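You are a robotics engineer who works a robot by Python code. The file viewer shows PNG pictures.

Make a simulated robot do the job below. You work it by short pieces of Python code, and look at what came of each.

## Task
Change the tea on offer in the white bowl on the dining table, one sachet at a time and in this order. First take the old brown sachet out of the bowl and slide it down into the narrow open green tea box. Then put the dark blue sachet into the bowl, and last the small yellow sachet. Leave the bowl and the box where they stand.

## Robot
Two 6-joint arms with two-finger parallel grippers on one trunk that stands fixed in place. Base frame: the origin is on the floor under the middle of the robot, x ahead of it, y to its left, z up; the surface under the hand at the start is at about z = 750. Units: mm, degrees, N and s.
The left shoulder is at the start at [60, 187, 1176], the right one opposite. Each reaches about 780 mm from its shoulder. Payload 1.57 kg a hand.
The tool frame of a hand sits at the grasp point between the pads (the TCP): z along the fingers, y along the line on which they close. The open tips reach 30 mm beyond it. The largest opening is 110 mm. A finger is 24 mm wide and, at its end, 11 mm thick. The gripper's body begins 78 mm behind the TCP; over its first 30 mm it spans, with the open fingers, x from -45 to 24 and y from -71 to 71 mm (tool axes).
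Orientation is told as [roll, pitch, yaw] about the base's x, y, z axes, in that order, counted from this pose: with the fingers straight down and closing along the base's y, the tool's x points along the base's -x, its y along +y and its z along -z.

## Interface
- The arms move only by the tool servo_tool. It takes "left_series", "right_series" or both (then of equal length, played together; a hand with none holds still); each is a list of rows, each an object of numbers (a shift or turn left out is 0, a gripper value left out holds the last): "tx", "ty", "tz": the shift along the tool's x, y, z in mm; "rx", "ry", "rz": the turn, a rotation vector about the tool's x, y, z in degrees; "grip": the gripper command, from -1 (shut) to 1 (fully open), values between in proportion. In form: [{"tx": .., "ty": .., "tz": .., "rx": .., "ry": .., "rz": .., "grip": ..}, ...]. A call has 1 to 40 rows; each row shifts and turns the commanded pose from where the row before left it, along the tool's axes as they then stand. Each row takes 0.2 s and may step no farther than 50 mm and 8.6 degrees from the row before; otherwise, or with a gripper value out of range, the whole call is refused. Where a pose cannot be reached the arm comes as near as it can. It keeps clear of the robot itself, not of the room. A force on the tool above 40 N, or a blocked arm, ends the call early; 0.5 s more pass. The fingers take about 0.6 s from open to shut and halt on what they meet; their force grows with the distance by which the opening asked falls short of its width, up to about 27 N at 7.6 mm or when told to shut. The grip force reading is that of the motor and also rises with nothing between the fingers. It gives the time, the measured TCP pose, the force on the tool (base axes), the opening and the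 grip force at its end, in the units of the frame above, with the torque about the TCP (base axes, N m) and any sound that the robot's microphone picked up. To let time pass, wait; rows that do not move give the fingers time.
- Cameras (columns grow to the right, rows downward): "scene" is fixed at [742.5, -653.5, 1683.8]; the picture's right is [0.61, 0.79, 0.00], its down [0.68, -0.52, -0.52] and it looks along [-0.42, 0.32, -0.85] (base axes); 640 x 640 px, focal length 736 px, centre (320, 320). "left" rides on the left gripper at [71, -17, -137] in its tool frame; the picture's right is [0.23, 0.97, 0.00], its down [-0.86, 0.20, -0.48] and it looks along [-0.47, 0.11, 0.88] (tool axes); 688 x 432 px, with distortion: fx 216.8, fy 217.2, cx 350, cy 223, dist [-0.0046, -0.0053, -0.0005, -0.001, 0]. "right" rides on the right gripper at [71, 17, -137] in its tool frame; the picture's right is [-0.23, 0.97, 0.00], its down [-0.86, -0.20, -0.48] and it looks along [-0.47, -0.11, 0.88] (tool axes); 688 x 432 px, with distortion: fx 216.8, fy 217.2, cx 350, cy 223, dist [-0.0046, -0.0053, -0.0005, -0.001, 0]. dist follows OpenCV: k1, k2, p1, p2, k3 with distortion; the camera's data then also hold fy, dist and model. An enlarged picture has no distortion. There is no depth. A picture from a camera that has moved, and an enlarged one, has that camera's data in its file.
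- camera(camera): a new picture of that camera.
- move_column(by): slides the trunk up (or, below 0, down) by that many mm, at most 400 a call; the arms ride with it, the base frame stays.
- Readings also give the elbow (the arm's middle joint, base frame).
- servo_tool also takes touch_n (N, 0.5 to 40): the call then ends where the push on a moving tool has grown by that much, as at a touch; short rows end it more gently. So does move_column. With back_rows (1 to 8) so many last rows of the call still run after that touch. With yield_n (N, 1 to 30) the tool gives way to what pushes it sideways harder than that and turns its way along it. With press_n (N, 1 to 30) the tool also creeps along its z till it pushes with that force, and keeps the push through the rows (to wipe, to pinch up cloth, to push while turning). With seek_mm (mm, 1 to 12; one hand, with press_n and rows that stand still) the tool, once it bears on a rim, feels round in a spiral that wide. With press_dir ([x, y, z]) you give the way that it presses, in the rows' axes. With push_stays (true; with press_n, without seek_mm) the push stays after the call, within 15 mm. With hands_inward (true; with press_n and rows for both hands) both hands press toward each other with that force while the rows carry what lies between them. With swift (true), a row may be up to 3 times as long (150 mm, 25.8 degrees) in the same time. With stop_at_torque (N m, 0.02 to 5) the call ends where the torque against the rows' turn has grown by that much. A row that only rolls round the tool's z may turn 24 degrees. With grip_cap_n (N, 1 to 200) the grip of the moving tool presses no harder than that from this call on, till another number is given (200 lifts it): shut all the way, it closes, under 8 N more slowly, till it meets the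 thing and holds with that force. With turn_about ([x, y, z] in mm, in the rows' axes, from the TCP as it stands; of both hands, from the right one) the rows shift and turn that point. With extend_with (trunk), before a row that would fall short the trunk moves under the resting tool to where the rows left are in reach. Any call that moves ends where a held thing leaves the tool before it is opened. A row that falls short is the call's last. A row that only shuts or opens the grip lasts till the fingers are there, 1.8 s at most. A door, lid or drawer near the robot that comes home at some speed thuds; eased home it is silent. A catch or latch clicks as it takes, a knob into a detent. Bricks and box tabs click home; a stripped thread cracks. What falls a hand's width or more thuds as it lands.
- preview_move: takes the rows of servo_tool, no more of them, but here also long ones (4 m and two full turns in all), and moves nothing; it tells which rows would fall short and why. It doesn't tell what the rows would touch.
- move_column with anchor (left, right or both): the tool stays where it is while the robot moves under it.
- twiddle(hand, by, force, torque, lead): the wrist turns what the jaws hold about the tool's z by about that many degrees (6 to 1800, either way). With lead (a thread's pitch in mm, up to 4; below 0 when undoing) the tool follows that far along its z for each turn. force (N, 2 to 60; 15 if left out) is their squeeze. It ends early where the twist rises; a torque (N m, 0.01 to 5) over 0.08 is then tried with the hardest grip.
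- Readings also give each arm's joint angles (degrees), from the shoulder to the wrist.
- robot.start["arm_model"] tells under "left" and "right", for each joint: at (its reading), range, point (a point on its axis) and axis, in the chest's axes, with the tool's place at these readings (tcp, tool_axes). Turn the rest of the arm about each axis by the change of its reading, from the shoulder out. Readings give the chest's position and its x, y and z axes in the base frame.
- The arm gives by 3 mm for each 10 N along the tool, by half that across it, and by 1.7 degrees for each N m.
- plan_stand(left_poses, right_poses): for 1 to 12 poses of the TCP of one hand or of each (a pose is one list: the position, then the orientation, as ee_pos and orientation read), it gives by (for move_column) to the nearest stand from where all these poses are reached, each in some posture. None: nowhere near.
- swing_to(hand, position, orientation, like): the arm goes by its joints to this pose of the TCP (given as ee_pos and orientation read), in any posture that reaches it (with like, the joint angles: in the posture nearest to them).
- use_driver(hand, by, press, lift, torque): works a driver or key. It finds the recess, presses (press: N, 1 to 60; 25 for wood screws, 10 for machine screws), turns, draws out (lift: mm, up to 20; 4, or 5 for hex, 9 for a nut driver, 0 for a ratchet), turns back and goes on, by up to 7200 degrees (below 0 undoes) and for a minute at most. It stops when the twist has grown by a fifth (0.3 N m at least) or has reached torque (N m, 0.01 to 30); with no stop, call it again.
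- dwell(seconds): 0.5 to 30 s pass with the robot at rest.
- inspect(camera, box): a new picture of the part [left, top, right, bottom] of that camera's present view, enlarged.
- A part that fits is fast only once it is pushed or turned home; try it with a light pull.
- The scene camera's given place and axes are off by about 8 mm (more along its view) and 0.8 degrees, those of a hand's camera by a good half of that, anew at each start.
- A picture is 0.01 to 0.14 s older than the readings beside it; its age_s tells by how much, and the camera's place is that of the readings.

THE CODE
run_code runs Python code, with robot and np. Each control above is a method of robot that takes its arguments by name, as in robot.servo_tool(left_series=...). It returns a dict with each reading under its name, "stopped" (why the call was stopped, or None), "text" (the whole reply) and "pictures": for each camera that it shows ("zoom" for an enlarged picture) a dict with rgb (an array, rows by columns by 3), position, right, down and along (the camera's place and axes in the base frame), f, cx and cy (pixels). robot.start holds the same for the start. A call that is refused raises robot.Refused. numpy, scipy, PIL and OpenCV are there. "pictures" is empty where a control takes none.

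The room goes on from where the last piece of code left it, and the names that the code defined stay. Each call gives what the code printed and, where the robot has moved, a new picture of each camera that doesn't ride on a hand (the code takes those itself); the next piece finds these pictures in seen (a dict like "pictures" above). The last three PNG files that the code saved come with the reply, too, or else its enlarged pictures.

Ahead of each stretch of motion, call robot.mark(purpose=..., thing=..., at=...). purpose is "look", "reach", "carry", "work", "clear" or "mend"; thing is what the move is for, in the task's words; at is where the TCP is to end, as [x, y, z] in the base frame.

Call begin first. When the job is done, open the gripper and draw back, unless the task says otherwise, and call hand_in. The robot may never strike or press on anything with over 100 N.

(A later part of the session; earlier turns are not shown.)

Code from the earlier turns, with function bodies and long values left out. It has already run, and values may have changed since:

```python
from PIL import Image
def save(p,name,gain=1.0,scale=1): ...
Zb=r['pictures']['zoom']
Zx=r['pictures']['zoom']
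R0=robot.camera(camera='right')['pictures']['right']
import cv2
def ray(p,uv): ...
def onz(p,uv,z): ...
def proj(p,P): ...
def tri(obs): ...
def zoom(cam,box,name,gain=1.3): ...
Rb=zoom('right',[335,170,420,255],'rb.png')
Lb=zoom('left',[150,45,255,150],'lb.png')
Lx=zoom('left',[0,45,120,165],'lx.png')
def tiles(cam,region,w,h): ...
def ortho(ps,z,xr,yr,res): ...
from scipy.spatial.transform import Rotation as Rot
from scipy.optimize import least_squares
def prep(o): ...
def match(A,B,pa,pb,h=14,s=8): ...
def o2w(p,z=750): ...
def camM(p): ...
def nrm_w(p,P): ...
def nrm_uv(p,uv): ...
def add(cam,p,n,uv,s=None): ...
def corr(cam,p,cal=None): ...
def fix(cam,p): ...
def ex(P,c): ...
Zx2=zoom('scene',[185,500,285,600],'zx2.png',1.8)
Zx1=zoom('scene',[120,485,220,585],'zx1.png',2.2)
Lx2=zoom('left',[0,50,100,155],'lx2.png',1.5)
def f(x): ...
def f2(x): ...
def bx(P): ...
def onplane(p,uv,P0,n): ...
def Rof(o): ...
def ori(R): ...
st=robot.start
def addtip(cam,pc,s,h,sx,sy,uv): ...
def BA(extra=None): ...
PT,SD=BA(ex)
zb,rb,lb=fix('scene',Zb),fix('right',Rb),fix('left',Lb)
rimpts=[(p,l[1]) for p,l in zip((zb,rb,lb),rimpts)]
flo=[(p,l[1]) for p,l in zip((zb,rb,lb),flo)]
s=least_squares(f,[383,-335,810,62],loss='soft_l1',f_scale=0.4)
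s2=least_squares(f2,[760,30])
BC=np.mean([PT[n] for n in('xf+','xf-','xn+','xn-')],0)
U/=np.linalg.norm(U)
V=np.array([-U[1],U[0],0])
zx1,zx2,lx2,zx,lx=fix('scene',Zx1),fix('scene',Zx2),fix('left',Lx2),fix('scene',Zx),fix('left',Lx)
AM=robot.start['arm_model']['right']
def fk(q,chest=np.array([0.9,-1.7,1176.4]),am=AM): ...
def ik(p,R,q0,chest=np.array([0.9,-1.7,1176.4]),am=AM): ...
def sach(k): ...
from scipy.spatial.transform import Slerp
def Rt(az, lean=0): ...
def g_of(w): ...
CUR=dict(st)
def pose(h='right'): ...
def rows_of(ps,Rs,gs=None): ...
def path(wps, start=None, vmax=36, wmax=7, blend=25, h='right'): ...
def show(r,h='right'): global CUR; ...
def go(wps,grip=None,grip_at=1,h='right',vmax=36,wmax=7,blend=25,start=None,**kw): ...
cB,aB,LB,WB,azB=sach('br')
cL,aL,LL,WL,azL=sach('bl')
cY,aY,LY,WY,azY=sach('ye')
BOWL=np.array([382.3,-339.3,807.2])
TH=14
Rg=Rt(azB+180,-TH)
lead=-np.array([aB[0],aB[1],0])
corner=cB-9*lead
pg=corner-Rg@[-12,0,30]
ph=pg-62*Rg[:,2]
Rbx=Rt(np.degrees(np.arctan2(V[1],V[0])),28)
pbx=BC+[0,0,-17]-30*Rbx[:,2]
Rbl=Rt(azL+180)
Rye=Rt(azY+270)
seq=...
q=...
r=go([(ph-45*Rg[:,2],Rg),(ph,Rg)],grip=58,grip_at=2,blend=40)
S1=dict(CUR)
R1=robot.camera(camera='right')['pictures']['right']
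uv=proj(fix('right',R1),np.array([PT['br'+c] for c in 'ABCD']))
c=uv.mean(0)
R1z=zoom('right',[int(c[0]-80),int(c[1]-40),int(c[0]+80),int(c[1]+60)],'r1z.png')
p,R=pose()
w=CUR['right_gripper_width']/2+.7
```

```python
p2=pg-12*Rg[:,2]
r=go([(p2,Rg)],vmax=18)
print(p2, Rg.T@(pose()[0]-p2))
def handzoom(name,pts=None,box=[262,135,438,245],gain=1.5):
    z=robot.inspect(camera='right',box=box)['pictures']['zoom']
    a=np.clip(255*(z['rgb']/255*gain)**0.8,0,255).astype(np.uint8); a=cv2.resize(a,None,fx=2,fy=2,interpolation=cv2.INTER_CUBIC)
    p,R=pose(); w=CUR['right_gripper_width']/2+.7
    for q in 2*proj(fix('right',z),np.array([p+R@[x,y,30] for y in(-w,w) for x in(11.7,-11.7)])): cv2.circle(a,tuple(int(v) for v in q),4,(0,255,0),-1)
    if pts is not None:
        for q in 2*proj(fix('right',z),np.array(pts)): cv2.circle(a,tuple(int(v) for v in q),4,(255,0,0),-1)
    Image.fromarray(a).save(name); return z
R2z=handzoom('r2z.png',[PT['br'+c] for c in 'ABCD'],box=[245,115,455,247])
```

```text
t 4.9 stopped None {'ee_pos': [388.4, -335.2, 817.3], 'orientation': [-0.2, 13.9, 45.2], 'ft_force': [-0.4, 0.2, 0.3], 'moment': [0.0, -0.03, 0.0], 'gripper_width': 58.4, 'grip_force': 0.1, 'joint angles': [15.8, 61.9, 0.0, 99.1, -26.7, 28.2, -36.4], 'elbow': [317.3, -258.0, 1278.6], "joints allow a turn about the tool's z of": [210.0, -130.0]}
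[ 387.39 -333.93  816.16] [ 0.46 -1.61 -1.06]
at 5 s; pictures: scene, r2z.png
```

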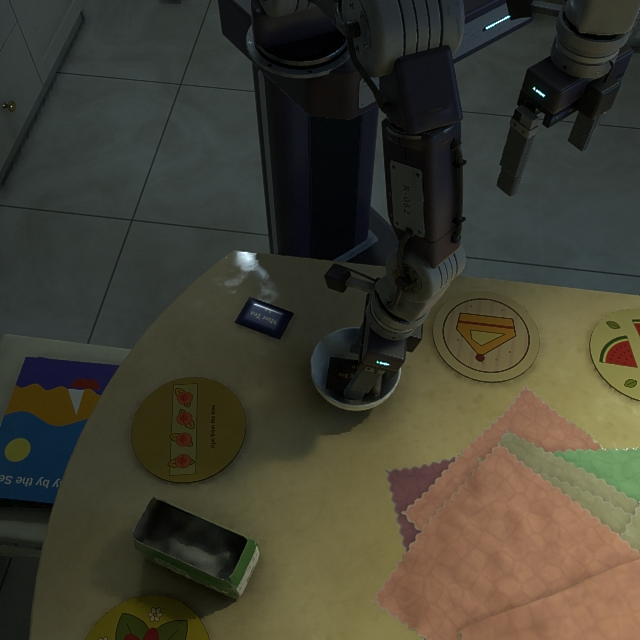

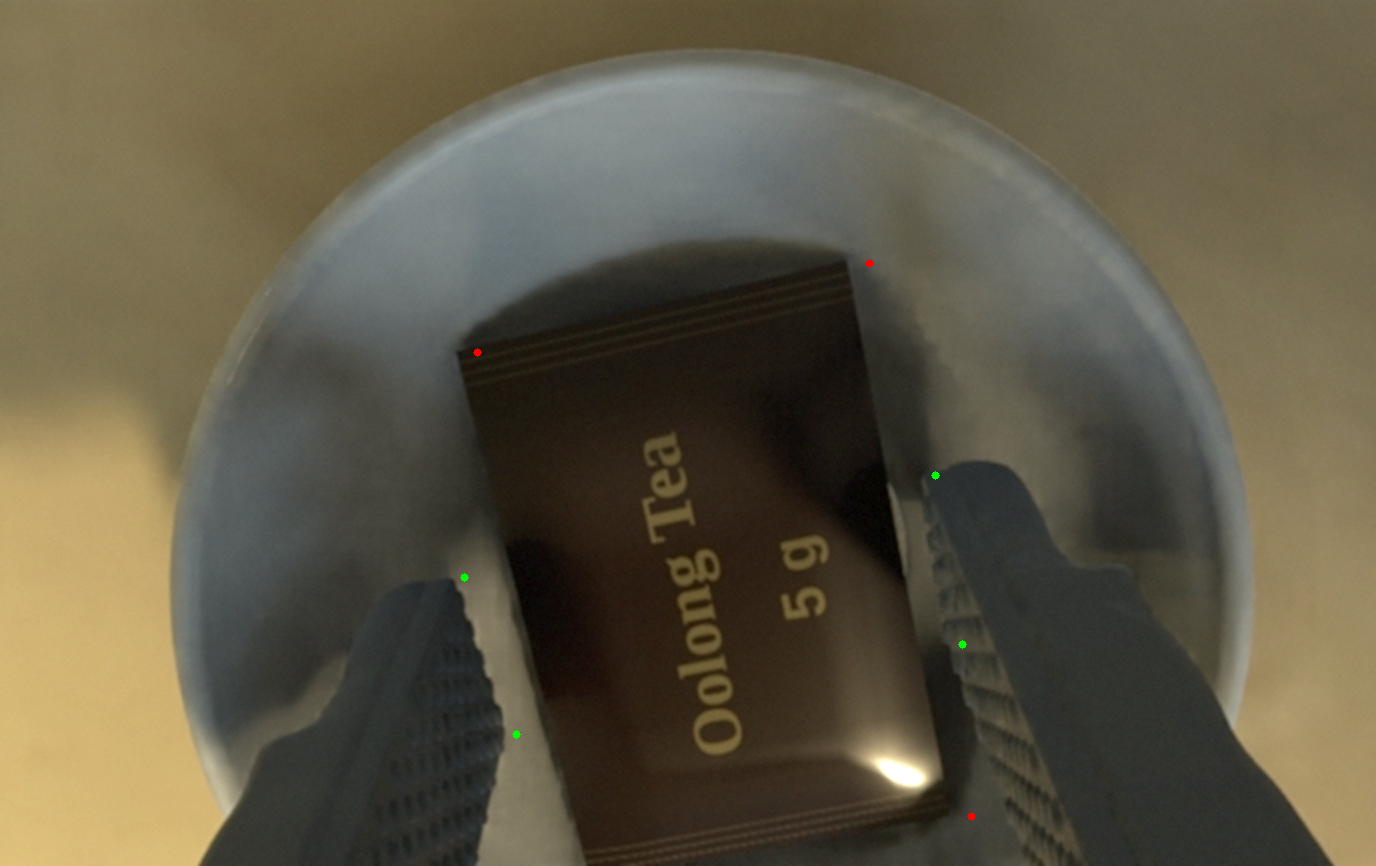

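```python
def intool(pic,s,h='right'):
    p=np.array(s[h+'_ee_pos']);R=Rof(s[h+'_orientation']); return R.T@(pic['position']-p),R.T@camM(pic)
o0,M0=intool(R0,st)
for pic,s_ in ((R0,st),(R1z,S1),(R2z,CUR)):
    o,M=intool(pic,s_); print(o,np.degrees(Rot.from_matrix(M@M0.T).as_rotvec()))
TO,TM=intool(fix('right',R0),st); print(TO)
def tcam(pic):
    q=dict(pic); q.update(position=TO,right=TM[:,0],down=TM[:,1],along=TM[:,2]); return q
for pic in (R1z,R2z): print(2*proj(tcam(pic),np.array([[x,y,30] for y in(-29.9,29.9) for x in(11.7,-11.7)])))
def locate(pic,P,uv,s=None,sr=0.25):
    s=s or CUR; p0=np.array(s['right_ee_pos']);R0_=Rof(s['right_orientation'])
    def g(x):
        R=R0_@Rot.from_rotvec(np.radians(x[3:])).as_matrix(); p=p0+x[:3]
        return np.r_[(proj(tcam(pic),(np.array(P)-p)@R)-np.array(uv)).ravel()/0.7,x[3:]/sr,x[:3]/3]
    z=least_squares(g,np.zeros(6)); print('res',z.fun[:-6],'d',z.x); return p0+z.x[:3],R0_@Rot.from_rotvec(np.radians(z.x[3:])).as_matrix()
p_,R_=locate(R1z,[PT['br'+c] for c in 'ABD'],np.array([(561,670),(418,91),(945,593)])/2,S1); print(p_,ph)
p_,R_=locate(R2z,[PT['br'+c] for c in 'BCD'],np.array([(457,351),(847,260),(949,814)])/2); print(p_,p2,'cmd if chained',ph+p2-np.array(S1['right_ee_pos']))
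print(Rg.T@(pg-p_))
```

```text
[  70.54   16.4  -137.38] [0. 0. 0.]
[  72.     17.08 -137.58] [0.11 0.08 0.06]
[  70.41   15.56 -136.74] [0.2  0.09 0.06]
[  74.5    15.05 -135.16]
[[ 381.15  483.92]
 [ 450.31  689.88]
 [ 997.98  350.43]
 [1032.91  571.64]]
[[453.58 576.77]
 [506.18 733.41]
 [922.73 475.24]
 [949.29 643.49]]
res [-1.14 -0.09  0.2   0.5   0.9  -0.44] d [-0.37 -0.01  1.13  0.02 -0.03 -0.04]
[ 393.93 -323.71  865.93] [ 395.91 -325.35  864.67]
res [-0.47 -0.63 -0.19  0.99  0.74 -0.41] d [-0.48  1.27 -0.42  0.05  0.02 -0.09]
[ 387.92 -333.93  816.88] [ 387.39 -333.93  816.16] cmd if chained [ 389.01 -335.58  816.03]
[ 0.19  0.37 12.8 ]
at 5 s; pictures: none, as the robot has not moved
```

```python
r=robot.servo_tool(right_series=[dict(tx=0.1,ty=0.3,tz=5),dict(tx=0.1,ty=0.1,tz=4.8),dict(tz=3)],touch_n=2.5); show(r); print(r['text'][:300])
R3z=handzoom('r3z.png',[PT['br'+c] for c in 'ABCD'],box=[245,120,455,252])
```

```text
t 5.9 stopped None {'ee_pos': [384.2, -335.2, 803.8], 'orientation': [-0.2, 13.9, 45.2], 'ft_force': [0.2, 0.1, 0.1], 'moment': [0.05, -0.01, -0.01], 'gripper_width': 58.4, 'grip_force': 0.0, 'joint angles': [16.1, 64.0, 0.0, 98.5, -28.0, 26.9, -35.2], 'elbow': [322.2, -263.3, 1273.3], "joints allow a turn about the tool's z of": [200.0, -130.0]}
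t: 5.9
left_ee_pos: [399.5, -80.0, 1074.7]
left_orientation: [-0.1, 0.0, 0.0]
left_ft_force: [0.4, 0.0, 0.4]
left_moment: [-0.01, 0.0, 0.0]
left_gripper_width: 110.2
left_grip_force: 0.1
left_joint angles: [-38.2, 34.0, 0.0, 80.9, 0.1, 65.0, 38.1]
left_elbow: [207.1, 70.7, 1392.1]
right_ee_pos: [384
at 6 s; pictures: scene, r3z.png
```

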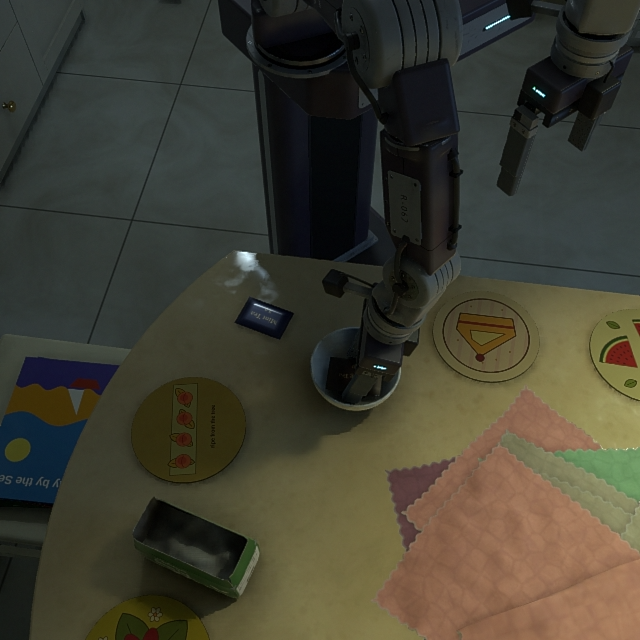

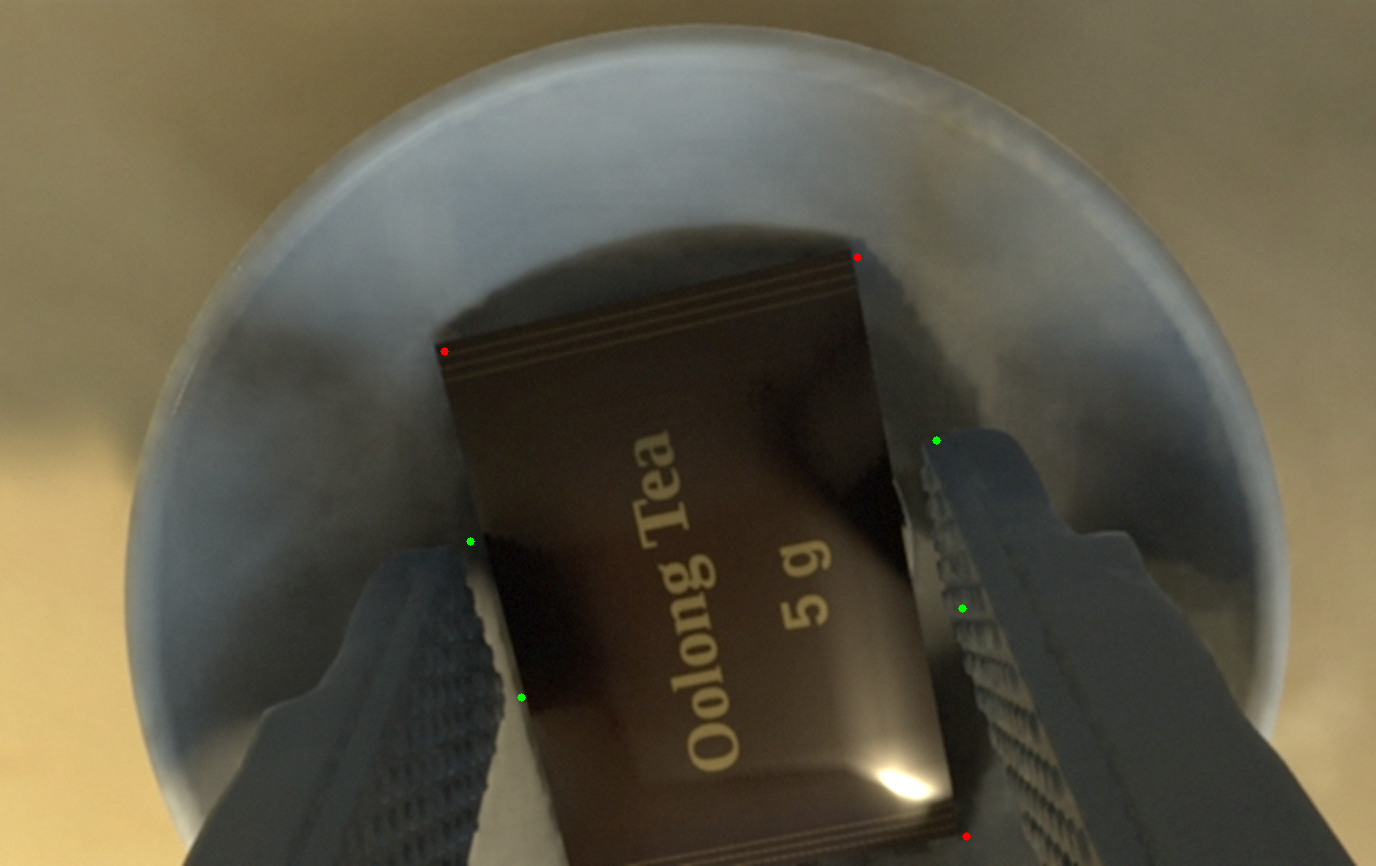

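```python
p_,R_=locate(R3z,[PT['br'+c] for c in 'BCD'],np.array([(435,344),(851,248),(957,833)])/2); print(p_,pg,Rg.T@(pg-p_))
SB=(np.array([PT['br'+c] for c in 'ABCD'])-p_)@R_; print(SB)
r=robot.servo_tool(right_series=[dict(grip=-1)],grip_cap_n=7); show(r)
def handzoom(name,pts=None,box=[245,120,455,252],gain=1.5,tpts=None):
    z=robot.inspect(camera='right',box=box)['pictures']['zoom']
    a=np.clip(255*(z['rgb']/255*gain)**0.8,0,255).astype(np.uint8); a=cv2.resize(a,None,fx=2,fy=2,interpolation=cv2.INTER_CUBIC)
    w=CUR['right_gripper_width']/2+.7
    for q in 2*proj(tcam(z),np.array([[x,y,30] for y in(-w,w) for x in(11.7,-11.7)])): cv2.circle(a,tuple(int(v) for v in q),3,(0,255,0),-1)
    if pts is not None:
        for q in 2*proj(fix('right',z),np.array(pts)): cv2.circle(a,tuple(int(v) for v in q),3,(255,0,0),-1)
    if tpts is not None:
        for q in 2*proj(tcam(z),np.array(tpts)): cv2.circle(a,tuple(int(v) for v in q),3,(0,255,255),-1)
    Image.fromarray(a).save(name); return z
R4z=handzoom('r4z.png',tpts=SB,box=[245,135,455,267],gain=2)
```

```text
res [-0.38 -0.9  -0.62  1.14  1.08 -0.29] d [ 1.16 -0.09  0.85  0.06 -0.01 -0.17]
[ 385.36 -335.29  804.65] [ 385.35 -335.99  804.51] [ 0.46 -0.49  0.25]
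[[-38.05 -26.53  18.8 ]
 [ 35.21 -26.04  37.02]
 [ 34.86  25.57  36.72]
 [-38.44  25.52  18.85]]
t 6.9 stopped None {'ee_pos': [383.8, -335.4, 803.7], 'orientation': [0.1, 14.0, 45.1], 'ft_force': [0.1, 0.0, -0.4], 'mean force': [-0.03, 0.19, 0.42], 'moment': [0.0, 0.02, 0.02], 'gripper_width': 51.3, 'grip_force': 5.7, 'joint angles': [16.3, 64.0, 0.0, 98.3, -27.6, 27.1, -35.8], 'elbow': [322.2, -263.3, 1273.3], "joints allow a turn about the tool's z of": [200.0, -130.0]}
at 7 s; pictures: scene, r4z.png
```

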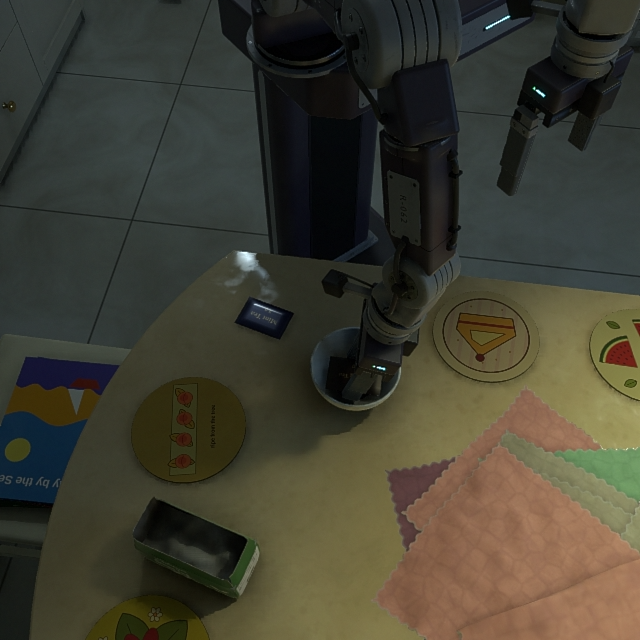

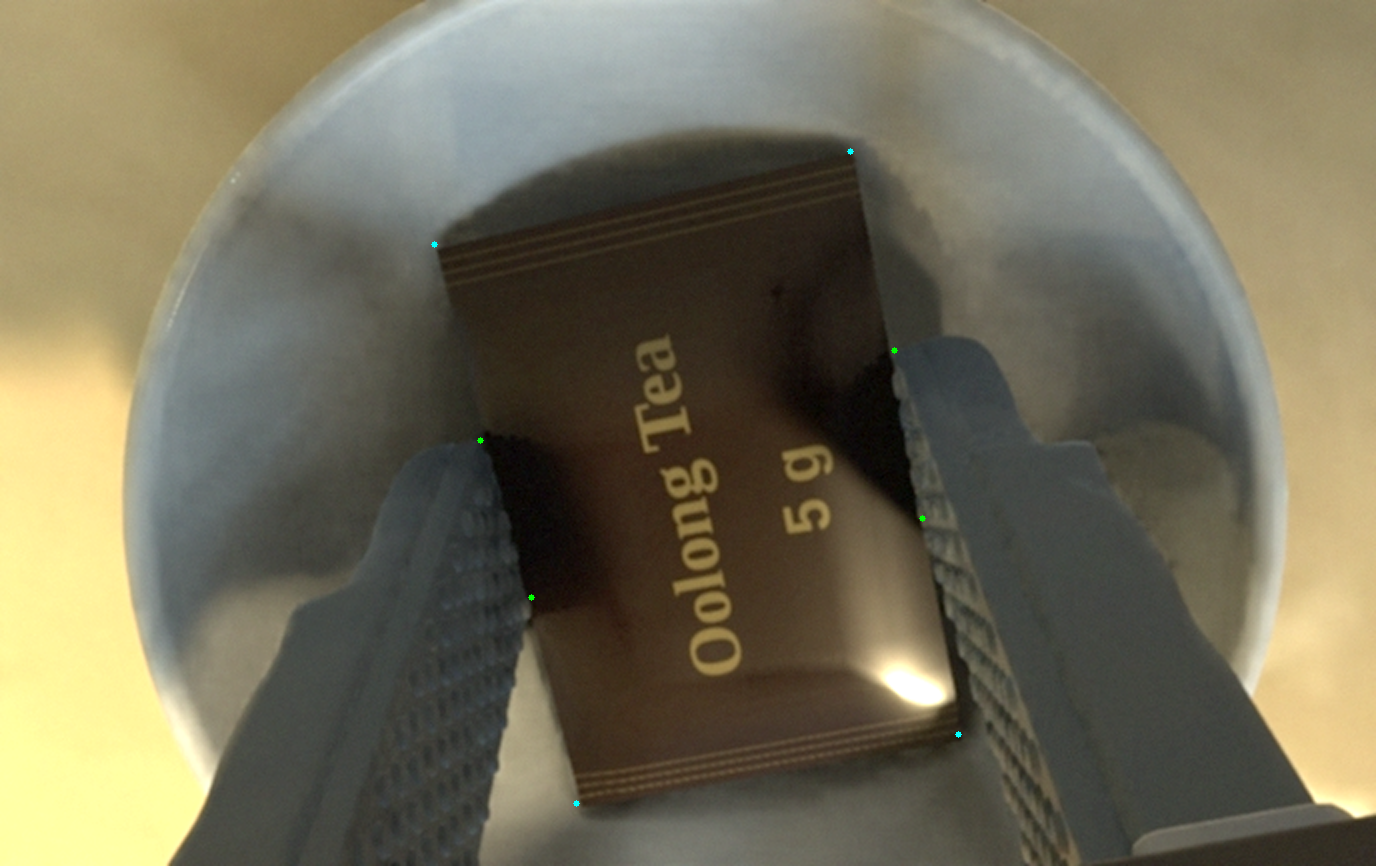

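```python
SB[:,1]-=SB[:,1].mean()
LE=(SB[1]+SB[2])/2
azV=np.degrees(np.arctan2(V[1],V[0]))
def boxpose(u,v,z,lean):
    R=Rt(azV,lean); P=BC+u*U+v*V; P[2]=z; return P-R@LE,R
hov=boxpose(0,-16,862,34)
p0,R0_=pose()
wps=[(p0+[0,0,85],R0_),hov]
ps,Rs=path(wps,blend=35)
for p,R in zip(ps,Rs):
    c=p+SB@R.T; print(p, 'low',c[:,2].min().round(1),'r',np.linalg.norm(c[:,:2]-BOWL[:2],axis=1).max().round(1))
print(robot.preview_move(right_series=rows_of(ps,Rs))['text'])
robot.mark(purpose='carry',thing='old brown sachet',at=[float(v) for v in boxpose(0,25,789,26)[0]])
r=go(wps,blend=35)
S5=dict(CUR)
R5z=handzoom('r5z.png',[PT[n] for n in PT if n[0]=='x'],tpts=SB,box=[200,70,490,252],gain=1.8)
Z5=zoom('scene',[110,460,290,640],'z5.png',2)
```

```text
[ 383.8 -335.4  803.7] low 776.2 r 47.7
[ 383.8  -335.4   813.19] low 785.6 r 47.7
[ 383.8  -335.4   836.25] low 808.7 r 47.7
[ 384.18 -336.88  869.03] low 841.5 r 47.5
[ 386.79 -347.07  887.17] low 858.4 r 56.6
[ 391.59 -365.84  890.87] low 859.6 r 73.6
[ 396.74 -385.97  892.3 ] low 858.3 r 91.7
[ 401.89 -406.1   893.74] low 857.2 r 109.6
[ 407.04 -426.22  895.17] low 856.1 r 127.3
[ 412.19 -446.35  896.6 ] low 855.2 r 147.8
[ 417.34 -466.48  898.04] low 854.5 r 171.1
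[ 422.49 -486.6   899.47] low 854.0 r 194.4
[ 427.64 -506.73  900.91] low 853.7 r 217.4
[ 432.8  -526.86  902.34] low 853.8 r 240.1
[ 437.95 -546.98  903.77] low 854.1 r 262.5
[ 443.1  -567.11  905.21] low 854.7 r 284.5
[ 448.25 -587.24  906.64] low 855.6 r 306.0
[ 453.4  -607.36  908.07] low 856.9 r 327.0
[ 458.55 -627.49  909.51] low 858.5 r 347.6
[ 463.7  -647.62  910.94] low 860.4 r 367.7
[ 466.87 -660.    911.82] low 861.7 r 379.8
[ 468.06 -664.65  912.16] low 861.8 r 384.3
every row is in reach
t 11.8 stopped None {'ee_pos': [470.8, -663.7, 914.0], 'orientation': [0.0, -34.1, -59.5], 'ft_force': [-0.3, -0.3, -1.1], 'moment': [0.03, 0.0, -0.01], 'gripper_width': 51.3, 'grip_force': 5.6, 'joint angles': [46.4, 68.3, 0.0, 61.2, -24.0, 18.6, 33.8], 'elbow': [253.5, -389.7, 1249.1], "joints allow a turn about the tool's z of": [140.0, -200.0]}
at 12 s; pictures: scene, r5z.png, z5.png
```

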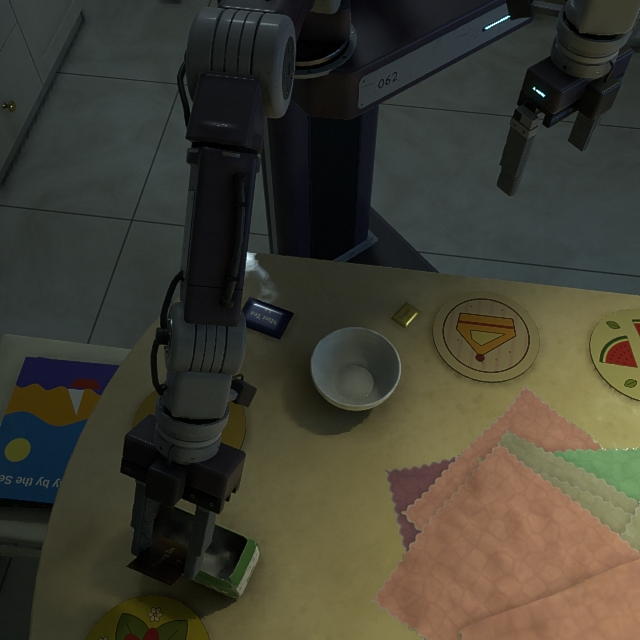

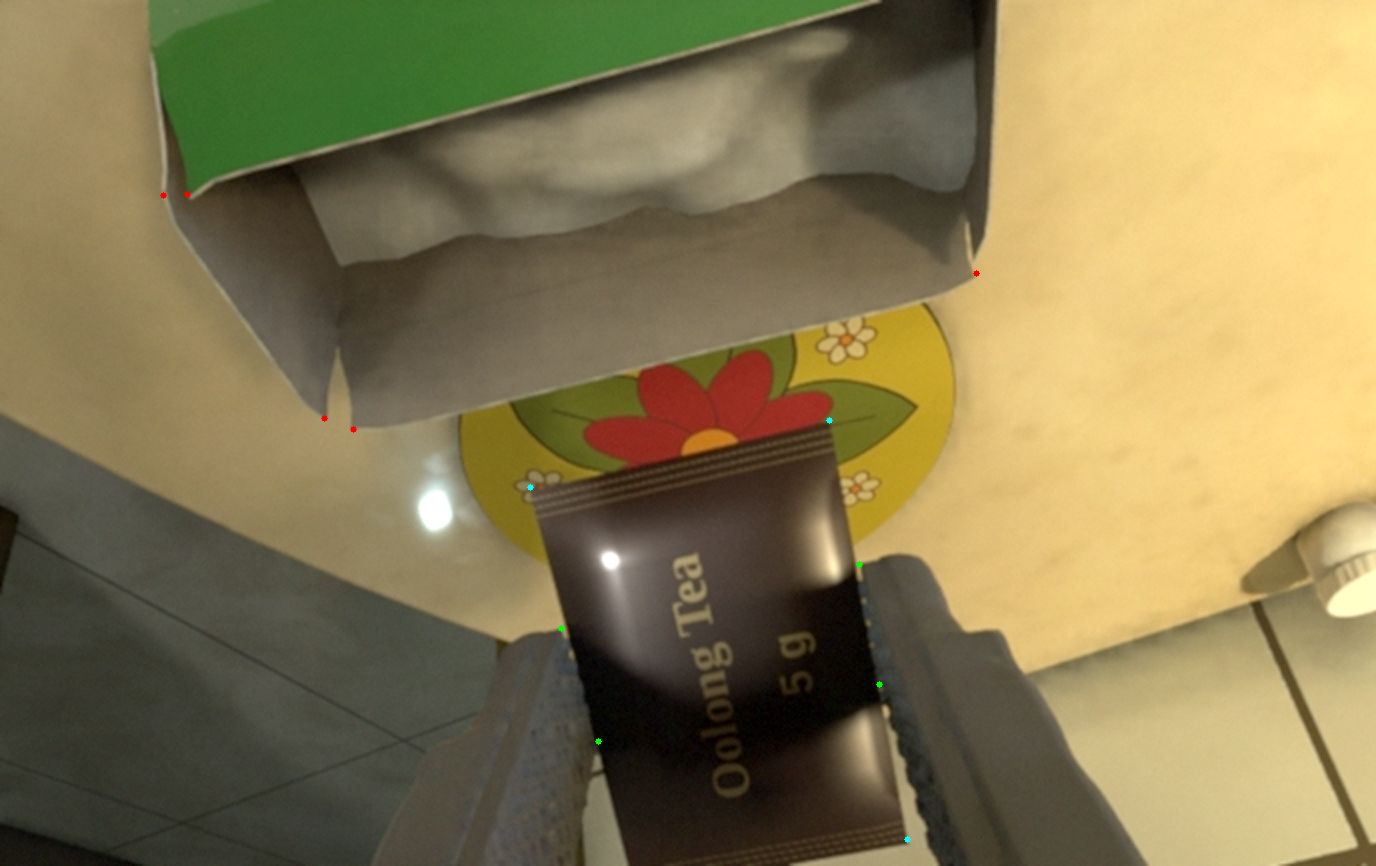

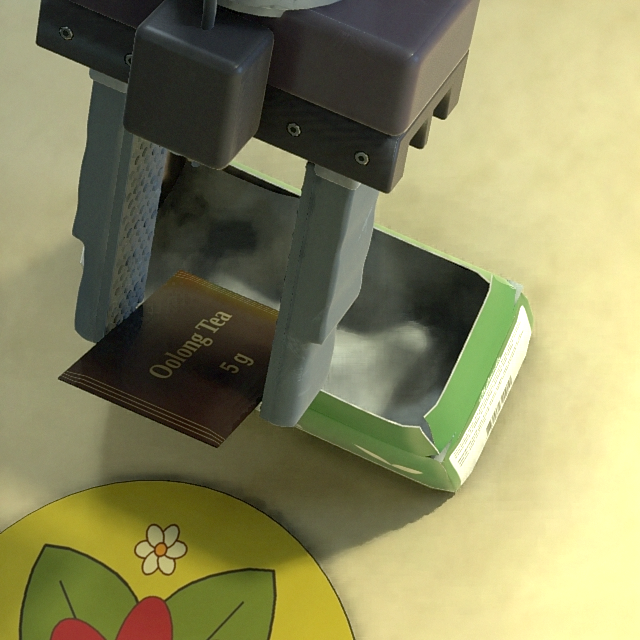

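```python
p5,R5=locate(R5z,[PT[n] for n in('xn-','xf-','xf+','xe2')],np.array([(189,198),(352,430),(976,278),(325,420)])/2); print(p5,hov[0],'LE',bx(p5+R5@LE))
def wcam(pic,p,R):
    q=dict(pic); M=R@TM; q.update(position=p+R@TO,right=M[:,0],down=M[:,1],along=M[:,2]); return q
w5=wcam(R5z,p5,R5)
for uv in ((340,265),(400,258),(470,234),(540,236),(600,224),(645,207),(700,213),(760,197),(820,174),(880,174),(930,188),(962,190)):
    print(bx(onplane(w5,np.array(uv)/2,BC-27*V,V)))
print('blob',[ (bx(t[0]),t[1]) for t in (tri([(w5,(820/2,42/2)),(zx,(425,338))]),tri([(w5,(440/2,142/2)),(zx,(210,285))]),tri([(w5,(680/2,140/2)),(zx,(350,372))]))])
print('end wall',bx(onplane(w5,(295/2,168/2),BC-66*U,U)))
R5b=zoom('right',[215,35,435,173],'r5b.png'); save(R5b,'r5b.png',2,2)
Zbowl=zoom('scene',[295,305,425,435],'zbowl.png',1.6)
```

```text
res [-0.06 -0.58  0.91  0.81 -0.38 -0.23 -0.41  0.15] d [-0.01  0.25 -0.95  0.06 -0.08 -0.13]
[ 470.79 -663.45  913.05] [ 468.06 -664.65  912.16] LE [  2.83 -16.52 862.87]
[-67.47 -27.   776.59]
[-53.2  -27.   779.47]
[-36.91 -27.   777.49]
[-21.15 -27.   784.08]
[ -7.84 -27.   785.17]
[  2.24 -27.   783.42]
[ 13.49 -27.   789.75]
[ 26.31 -27.   789.52]
[ 39.35 -27.   787.15]
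[ 50.93 -27.   791.82]
[ 59.39 -27.   799.68]
[ 65.08 -27.   802.57]
blob [(array([ 40.11,   5.6 , 798.71]), [0.2, 0.2]), (array([-32.35,  -2.68, 783.21]), [0.9, 0.9]), (array([ 16.79, -10.9 , 786.92]), [4.3, 4.3])]
end wall [-66.    -5.61 774.02]
at 12 s; pictures: r5b.png, zbowl.png
```

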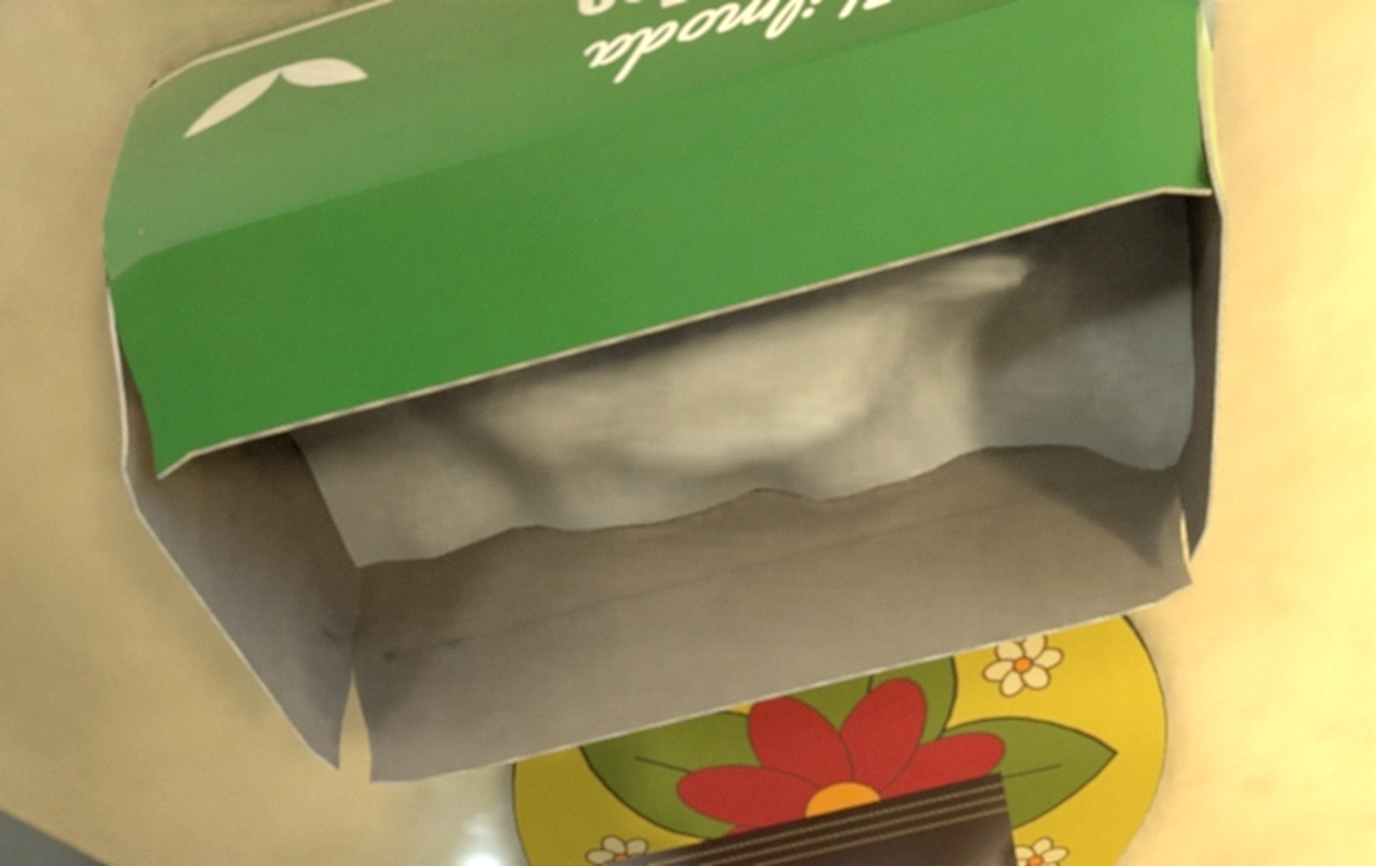

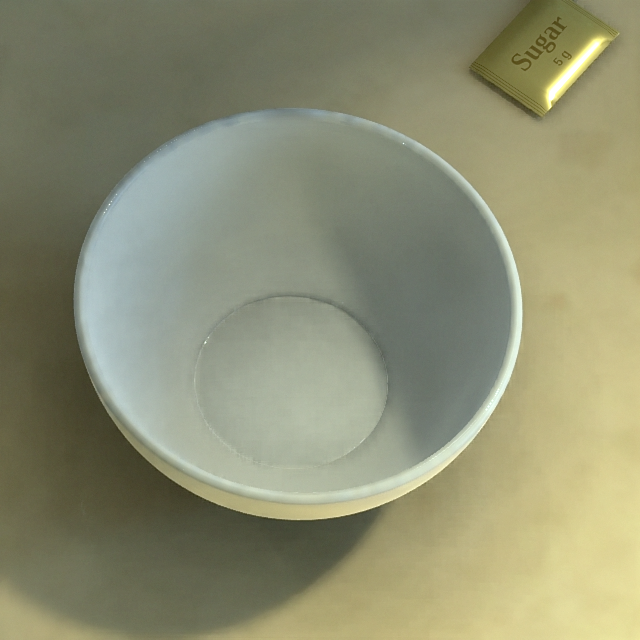

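```python
def clear(p,R,w=51.5):
    # least distance of the rim's points to the sachet and to the fingers
    c=[PT[n] for n in('xn-','xn+','xf+','xf-','xe2','xe1')]
    out=[]
    for a,b in ((0,1),(2,3),(4,5)):
        Q=(np.linspace(c[a],c[b],80)-p)@R
        def bd(Q,lo,hi):
            d=np.maximum(np.array(lo)-Q,Q-np.array(hi)); return (np.linalg.norm(np.maximum(d,0),axis=1)+np.minimum(d.max(1),0)).min()
        Qa=Q.copy();Qa[:,1]=abs(Qa[:,1])
        fd=min(bd(Qa,[-12,w/2,0],[12,w/2+11,30]),bd(Qa,[-12,w/2,-78],[12,w/2+16,2]))
        a_=LE-SB.mean(0);a_/=np.linalg.norm(a_);Ms=np.array([a_,[0,1,0],np.cross(a_,[0,1,0])]).T
        out+= [fd,bd((Q-SB.mean(0))@Ms,[-38,-26,-2.3],[38,26,2.3])]
    return np.array(out)
wps=[boxpose(-13,-3,832,32),boxpose(-13,11,806,30)]
ps,Rs=path(wps,start=(p5,R5),vmax=12,blend=10)
for p,R in zip(ps,Rs): print(bx(p+R@LE),clear(p,R))
for a in ((17,795),(22,788),(23,785)): print(a,clear(*boxpose(-13,*a,30),58))
r=go(wps,start=(p5,R5),vmax=12,blend=10)
S6=dict(CUR); p,R=pose(); print(bx(p+R@LE))
R6z=handzoom('r6z.png',[PT[n] for n in PT if n[0]=='x'],tpts=SB,box=[215,110,505,292],gain=1.8)
Z6=zoom('scene',[110,460,290,640],'z6.png',2)
```

```text
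[  2.83 -16.52 862.87] [77.45 53.33 52.21 32.26 61.3  51.93]
[  1.51 -15.39 860.29] [74.9  50.8  49.46 30.04 58.22 49.3 ]
[ -1.7  -12.65 854.03] [68.81 44.8  42.84 25.16 50.77 43.07]
[ -6.6   -8.46 844.47] [59.81 36.15 32.97 20.07 39.51 34.27]
[-11.01  -4.14 834.84] [51.1  28.56 23.69 16.47 28.72 27.56]
[-12.94   0.85 824.87] [41.8  22.76 16.28 12.85 19.7  25.38]
[-13.     6.34 814.65] [32.08 21.35  9.95  9.11 14.98 25.46]
[-13.     9.73 808.36] [26.17 23.21  5.92  6.66 14.66 25.55]
[-13.  11. 806.] [23.98 24.05  4.38  5.71 14.58 25.59]
(17, 795) [13.28 27.82  6.74  1.93  8.21 25.75]
(22, 788) [ 5.44 29.41 14.57  0.34  5.7  25.81]
(23, 785) [ 3.07 30.88 16.93 -1.13  5.62 25.87]
t 13.7 stopped None {'ee_pos': [444.0, -651.2, 856.3], 'orientation': [0.3, -30.1, -59.6], 'ft_force': [-0.6, -0.5, 0.2], 'moment': [0.02, 0.0, -0.03], 'gripper_width': 51.3, 'grip_force': 5.5, 'joint angles': [48.2, 72.9, 0.0, 63.6, -22.2, 14.6, 31.5], 'elbow': [249.3, -398.1, 1228.5], "joints allow a turn about the tool's z of": [140.0, -200.0]}
[-13.74  11.17 806.84]
at 14 s; pictures: scene, r6z.png, z6.png
```

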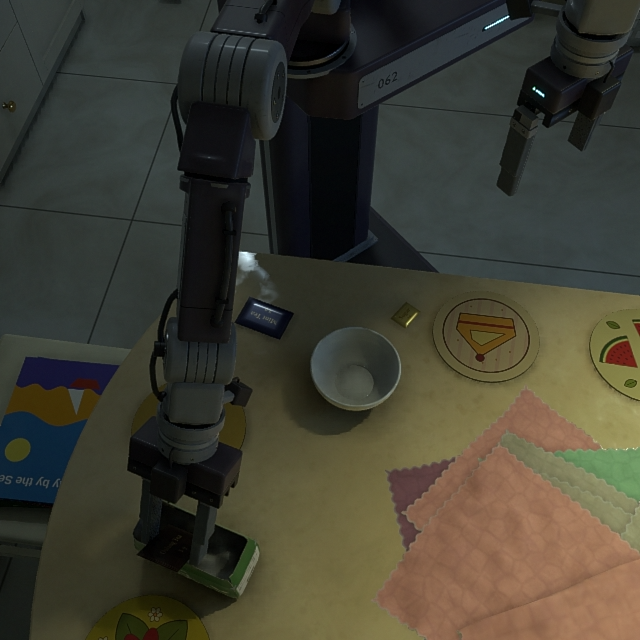

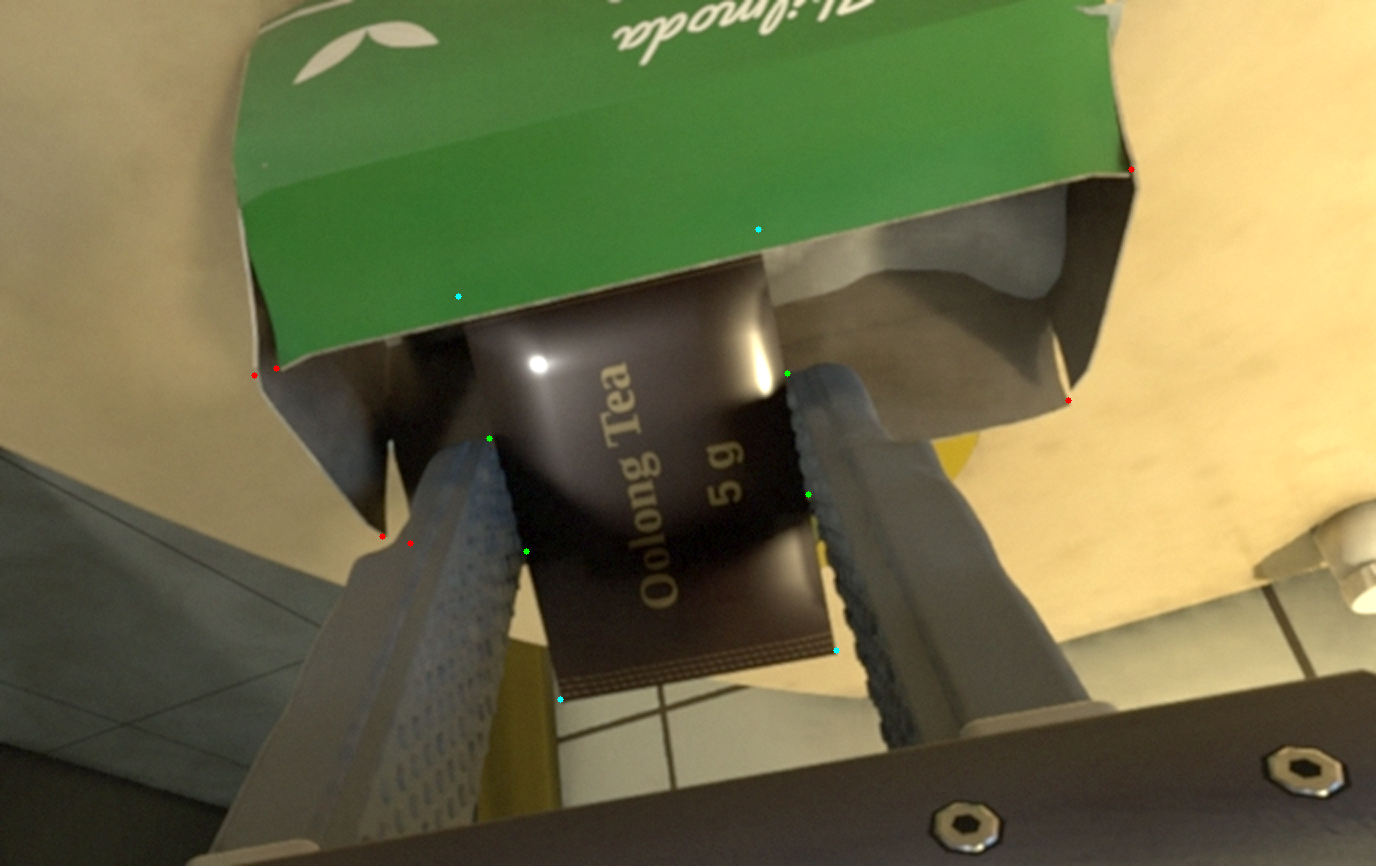

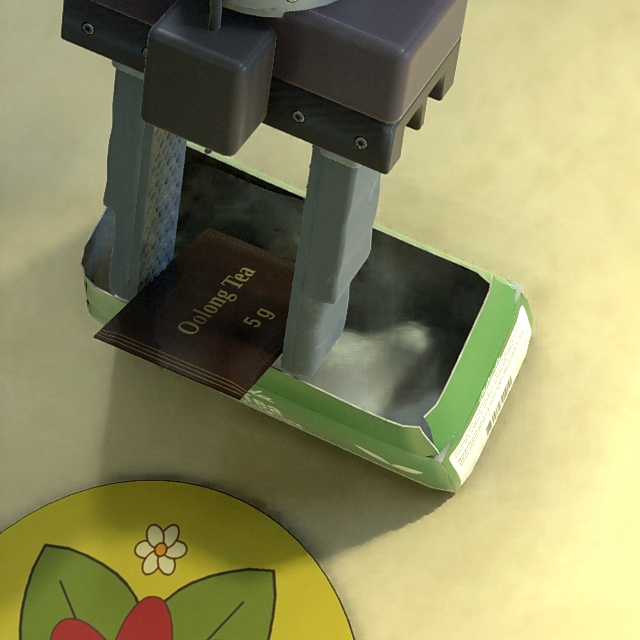

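```python
p6,R6=locate(R6z,[PT[n] for n in('xn-','xn+','xf+','xe2')],np.array([(279,369),(1130,175),(1068,405),(384,538)])/2); print('LE',bx(p6+R6@LE))
r=go([boxpose(-13,22.5,788,30)],start=(p6,R6),vmax=3.5,touch_n=1.5)
S7=dict(CUR); p,R=pose(); print(bx(p+R@LE))
R7z=handzoom('r7z.png',[PT[n] for n in PT if n[0]=='x'],tpts=SB,box=[215,130,505,312],gain=1.8)
Z7=zoom('scene',[110,460,290,640],'z7.png',2)
```

```text
res [ 0.11  0.47  0.25  0.12 -0.22 -0.4  -0.22 -0.33] d [ 1.27 -0.31 -0.32  0.06  0.13 -0.06]
LE [-12.87  10.37 806.54]
t 15.8 stopped None {'ee_pos': [440.1, -642.4, 836.5], 'orientation': [0.3, -30.1, -59.6], 'ft_force': [-0.2, 0.1, -0.3], 'moment': [-0.06, -0.02, -0.01], 'gripper_width': 51.3, 'grip_force': 5.4, 'joint angles': [47.9, 74.1, 0.0, 66.4, -30.5, 11.1, 40.2], 'elbow': [250.3, -396.8, 1223.7], "joints allow a turn about the tool's z of": [130.0, -210.0]}
[-12.65  20.73 787.04]
at 16 s; pictures: scene, r7z.png, z7.png
```

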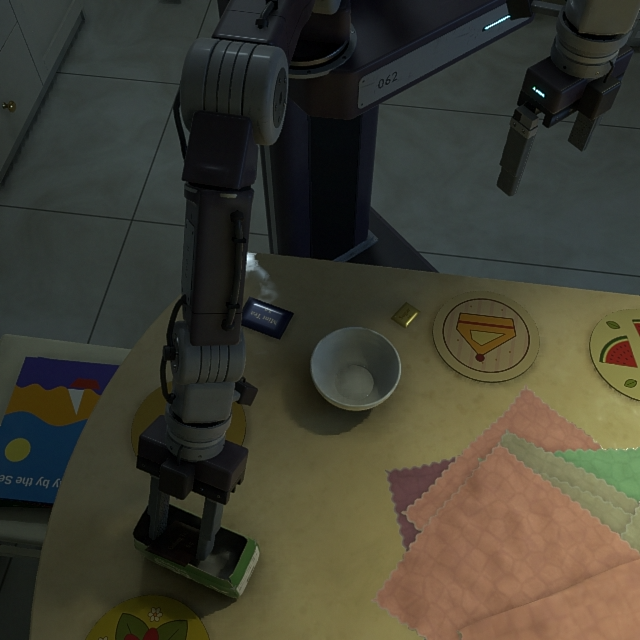

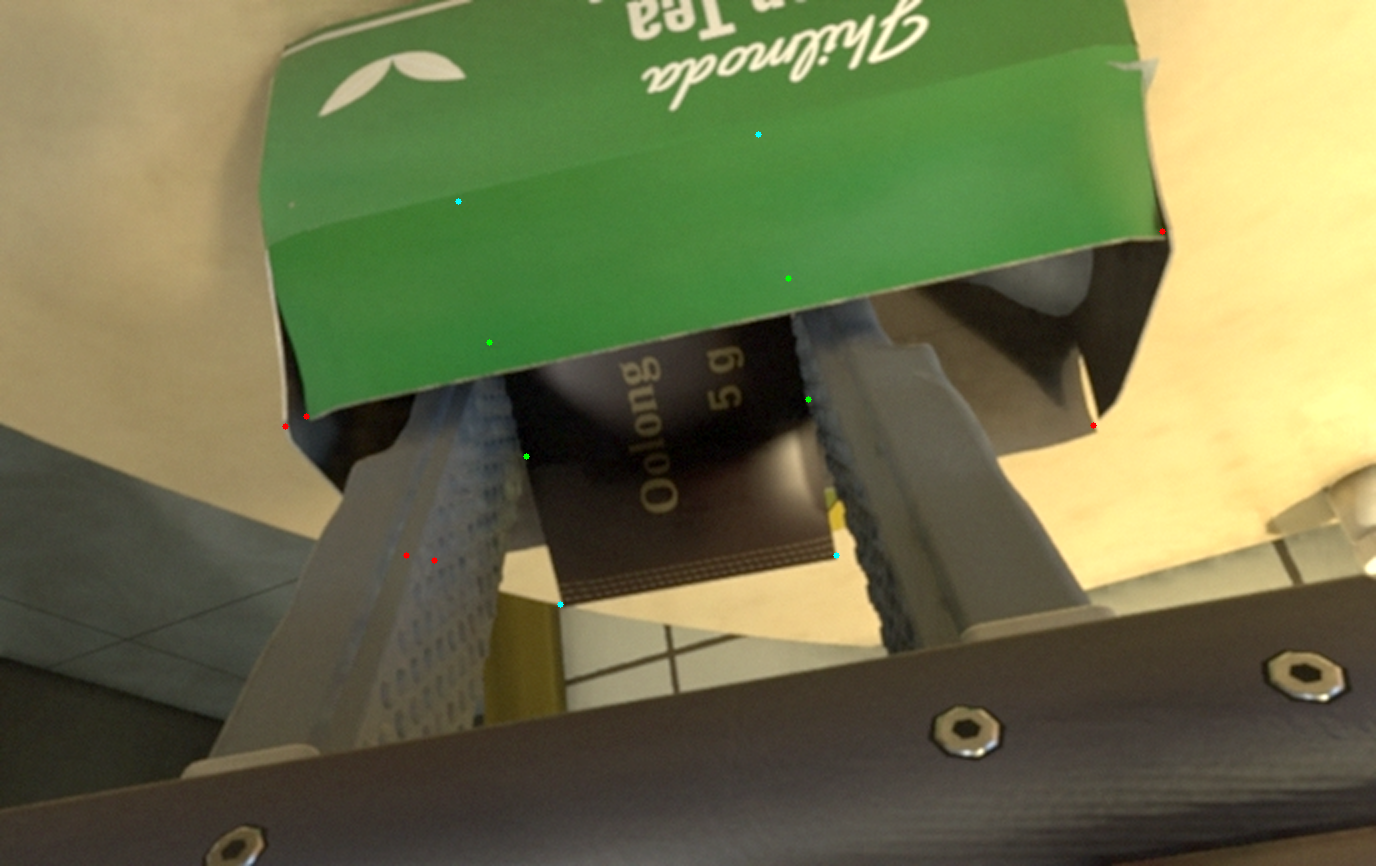

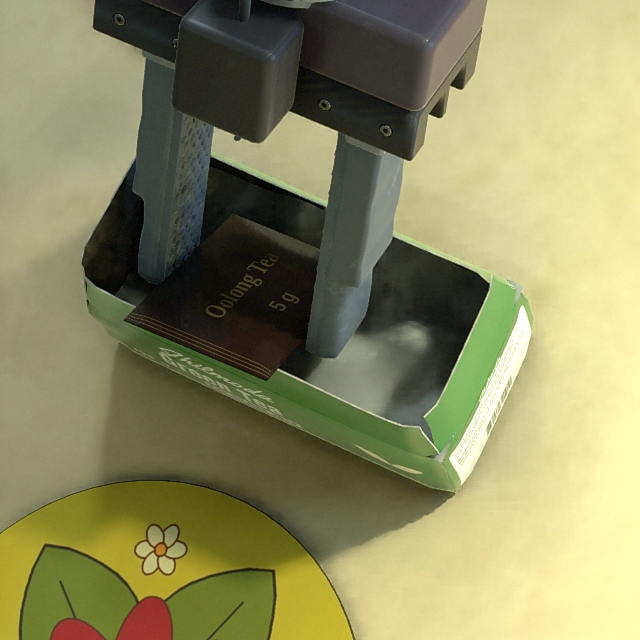

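```python
p7,R7=locate(R7z,[PT[n] for n in('xn-','xn+','xf+')],np.array([(308,419),(1162,237),(1094,432)])/2); print('LE',bx(p7+R7@LE),clear(p7,R7,58))
robot.mark(purpose='clear',thing='old brown sachet',at=[float(v) for v in p7])
r=robot.servo_tool(right_series=[dict(grip=g_of(58))]); show(r); print(r['text'][-300:])
R8z=handzoom('r8z.png',[PT[n] for n in PT if n[0]=='x'],tpts=SB,box=[215,130,505,312],gain=1.8)
Z8=zoom('scene',[125,480,265,620],'z8.png',2.4)
```

```text
res [-0.12  0.23  0.6   0.51 -0.64 -0.93] d [-0.58  0.87  0.78  0.13  0.22 -0.01]
LE [-12.8   21.97 787.86] [ 5.47 29.52 14.58  0.01  5.8  25.98]
t 16.4 stopped None {'ee_pos': [439.8, -642.4, 836.1], 'orientation': [0.3, -30.2, -60.2], 'ft_force': [0.9, -0.2, -0.1], 'mean force': [-0.15, -0.27, -0.02], 'moment': [0.01, 0.0, 0.03], 'gripper_width': 58.4, 'grip_force': 0.0, 'joint angles': [47.8, 74.2, 0.0, 66.3, -31.1, 11.4, 41.3], 'elbow': [251.4, -399.7, 1221.7], "joints allow a turn about the tool's z of": [130.0, -210.0]}
7.8, 74.2, 0.0, 66.3, -31.1, 11.4, 41.3]
right_elbow: [251.4, -399.7, 1221.7]
right joints allow a turn about the tool's z of: [130.0, -210.0]
trunk travel left (down, up): [-704.0, 286.0]
chest position: [2.0, -2.4, 1175.8]
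chest axes: [[1.0, 0.0, -0.0013], [0.0, 1.0, 0.002], [0.0013, -0.002, 1.0]]
at 16 s; pictures: scene, r8z.png, z8.png
```

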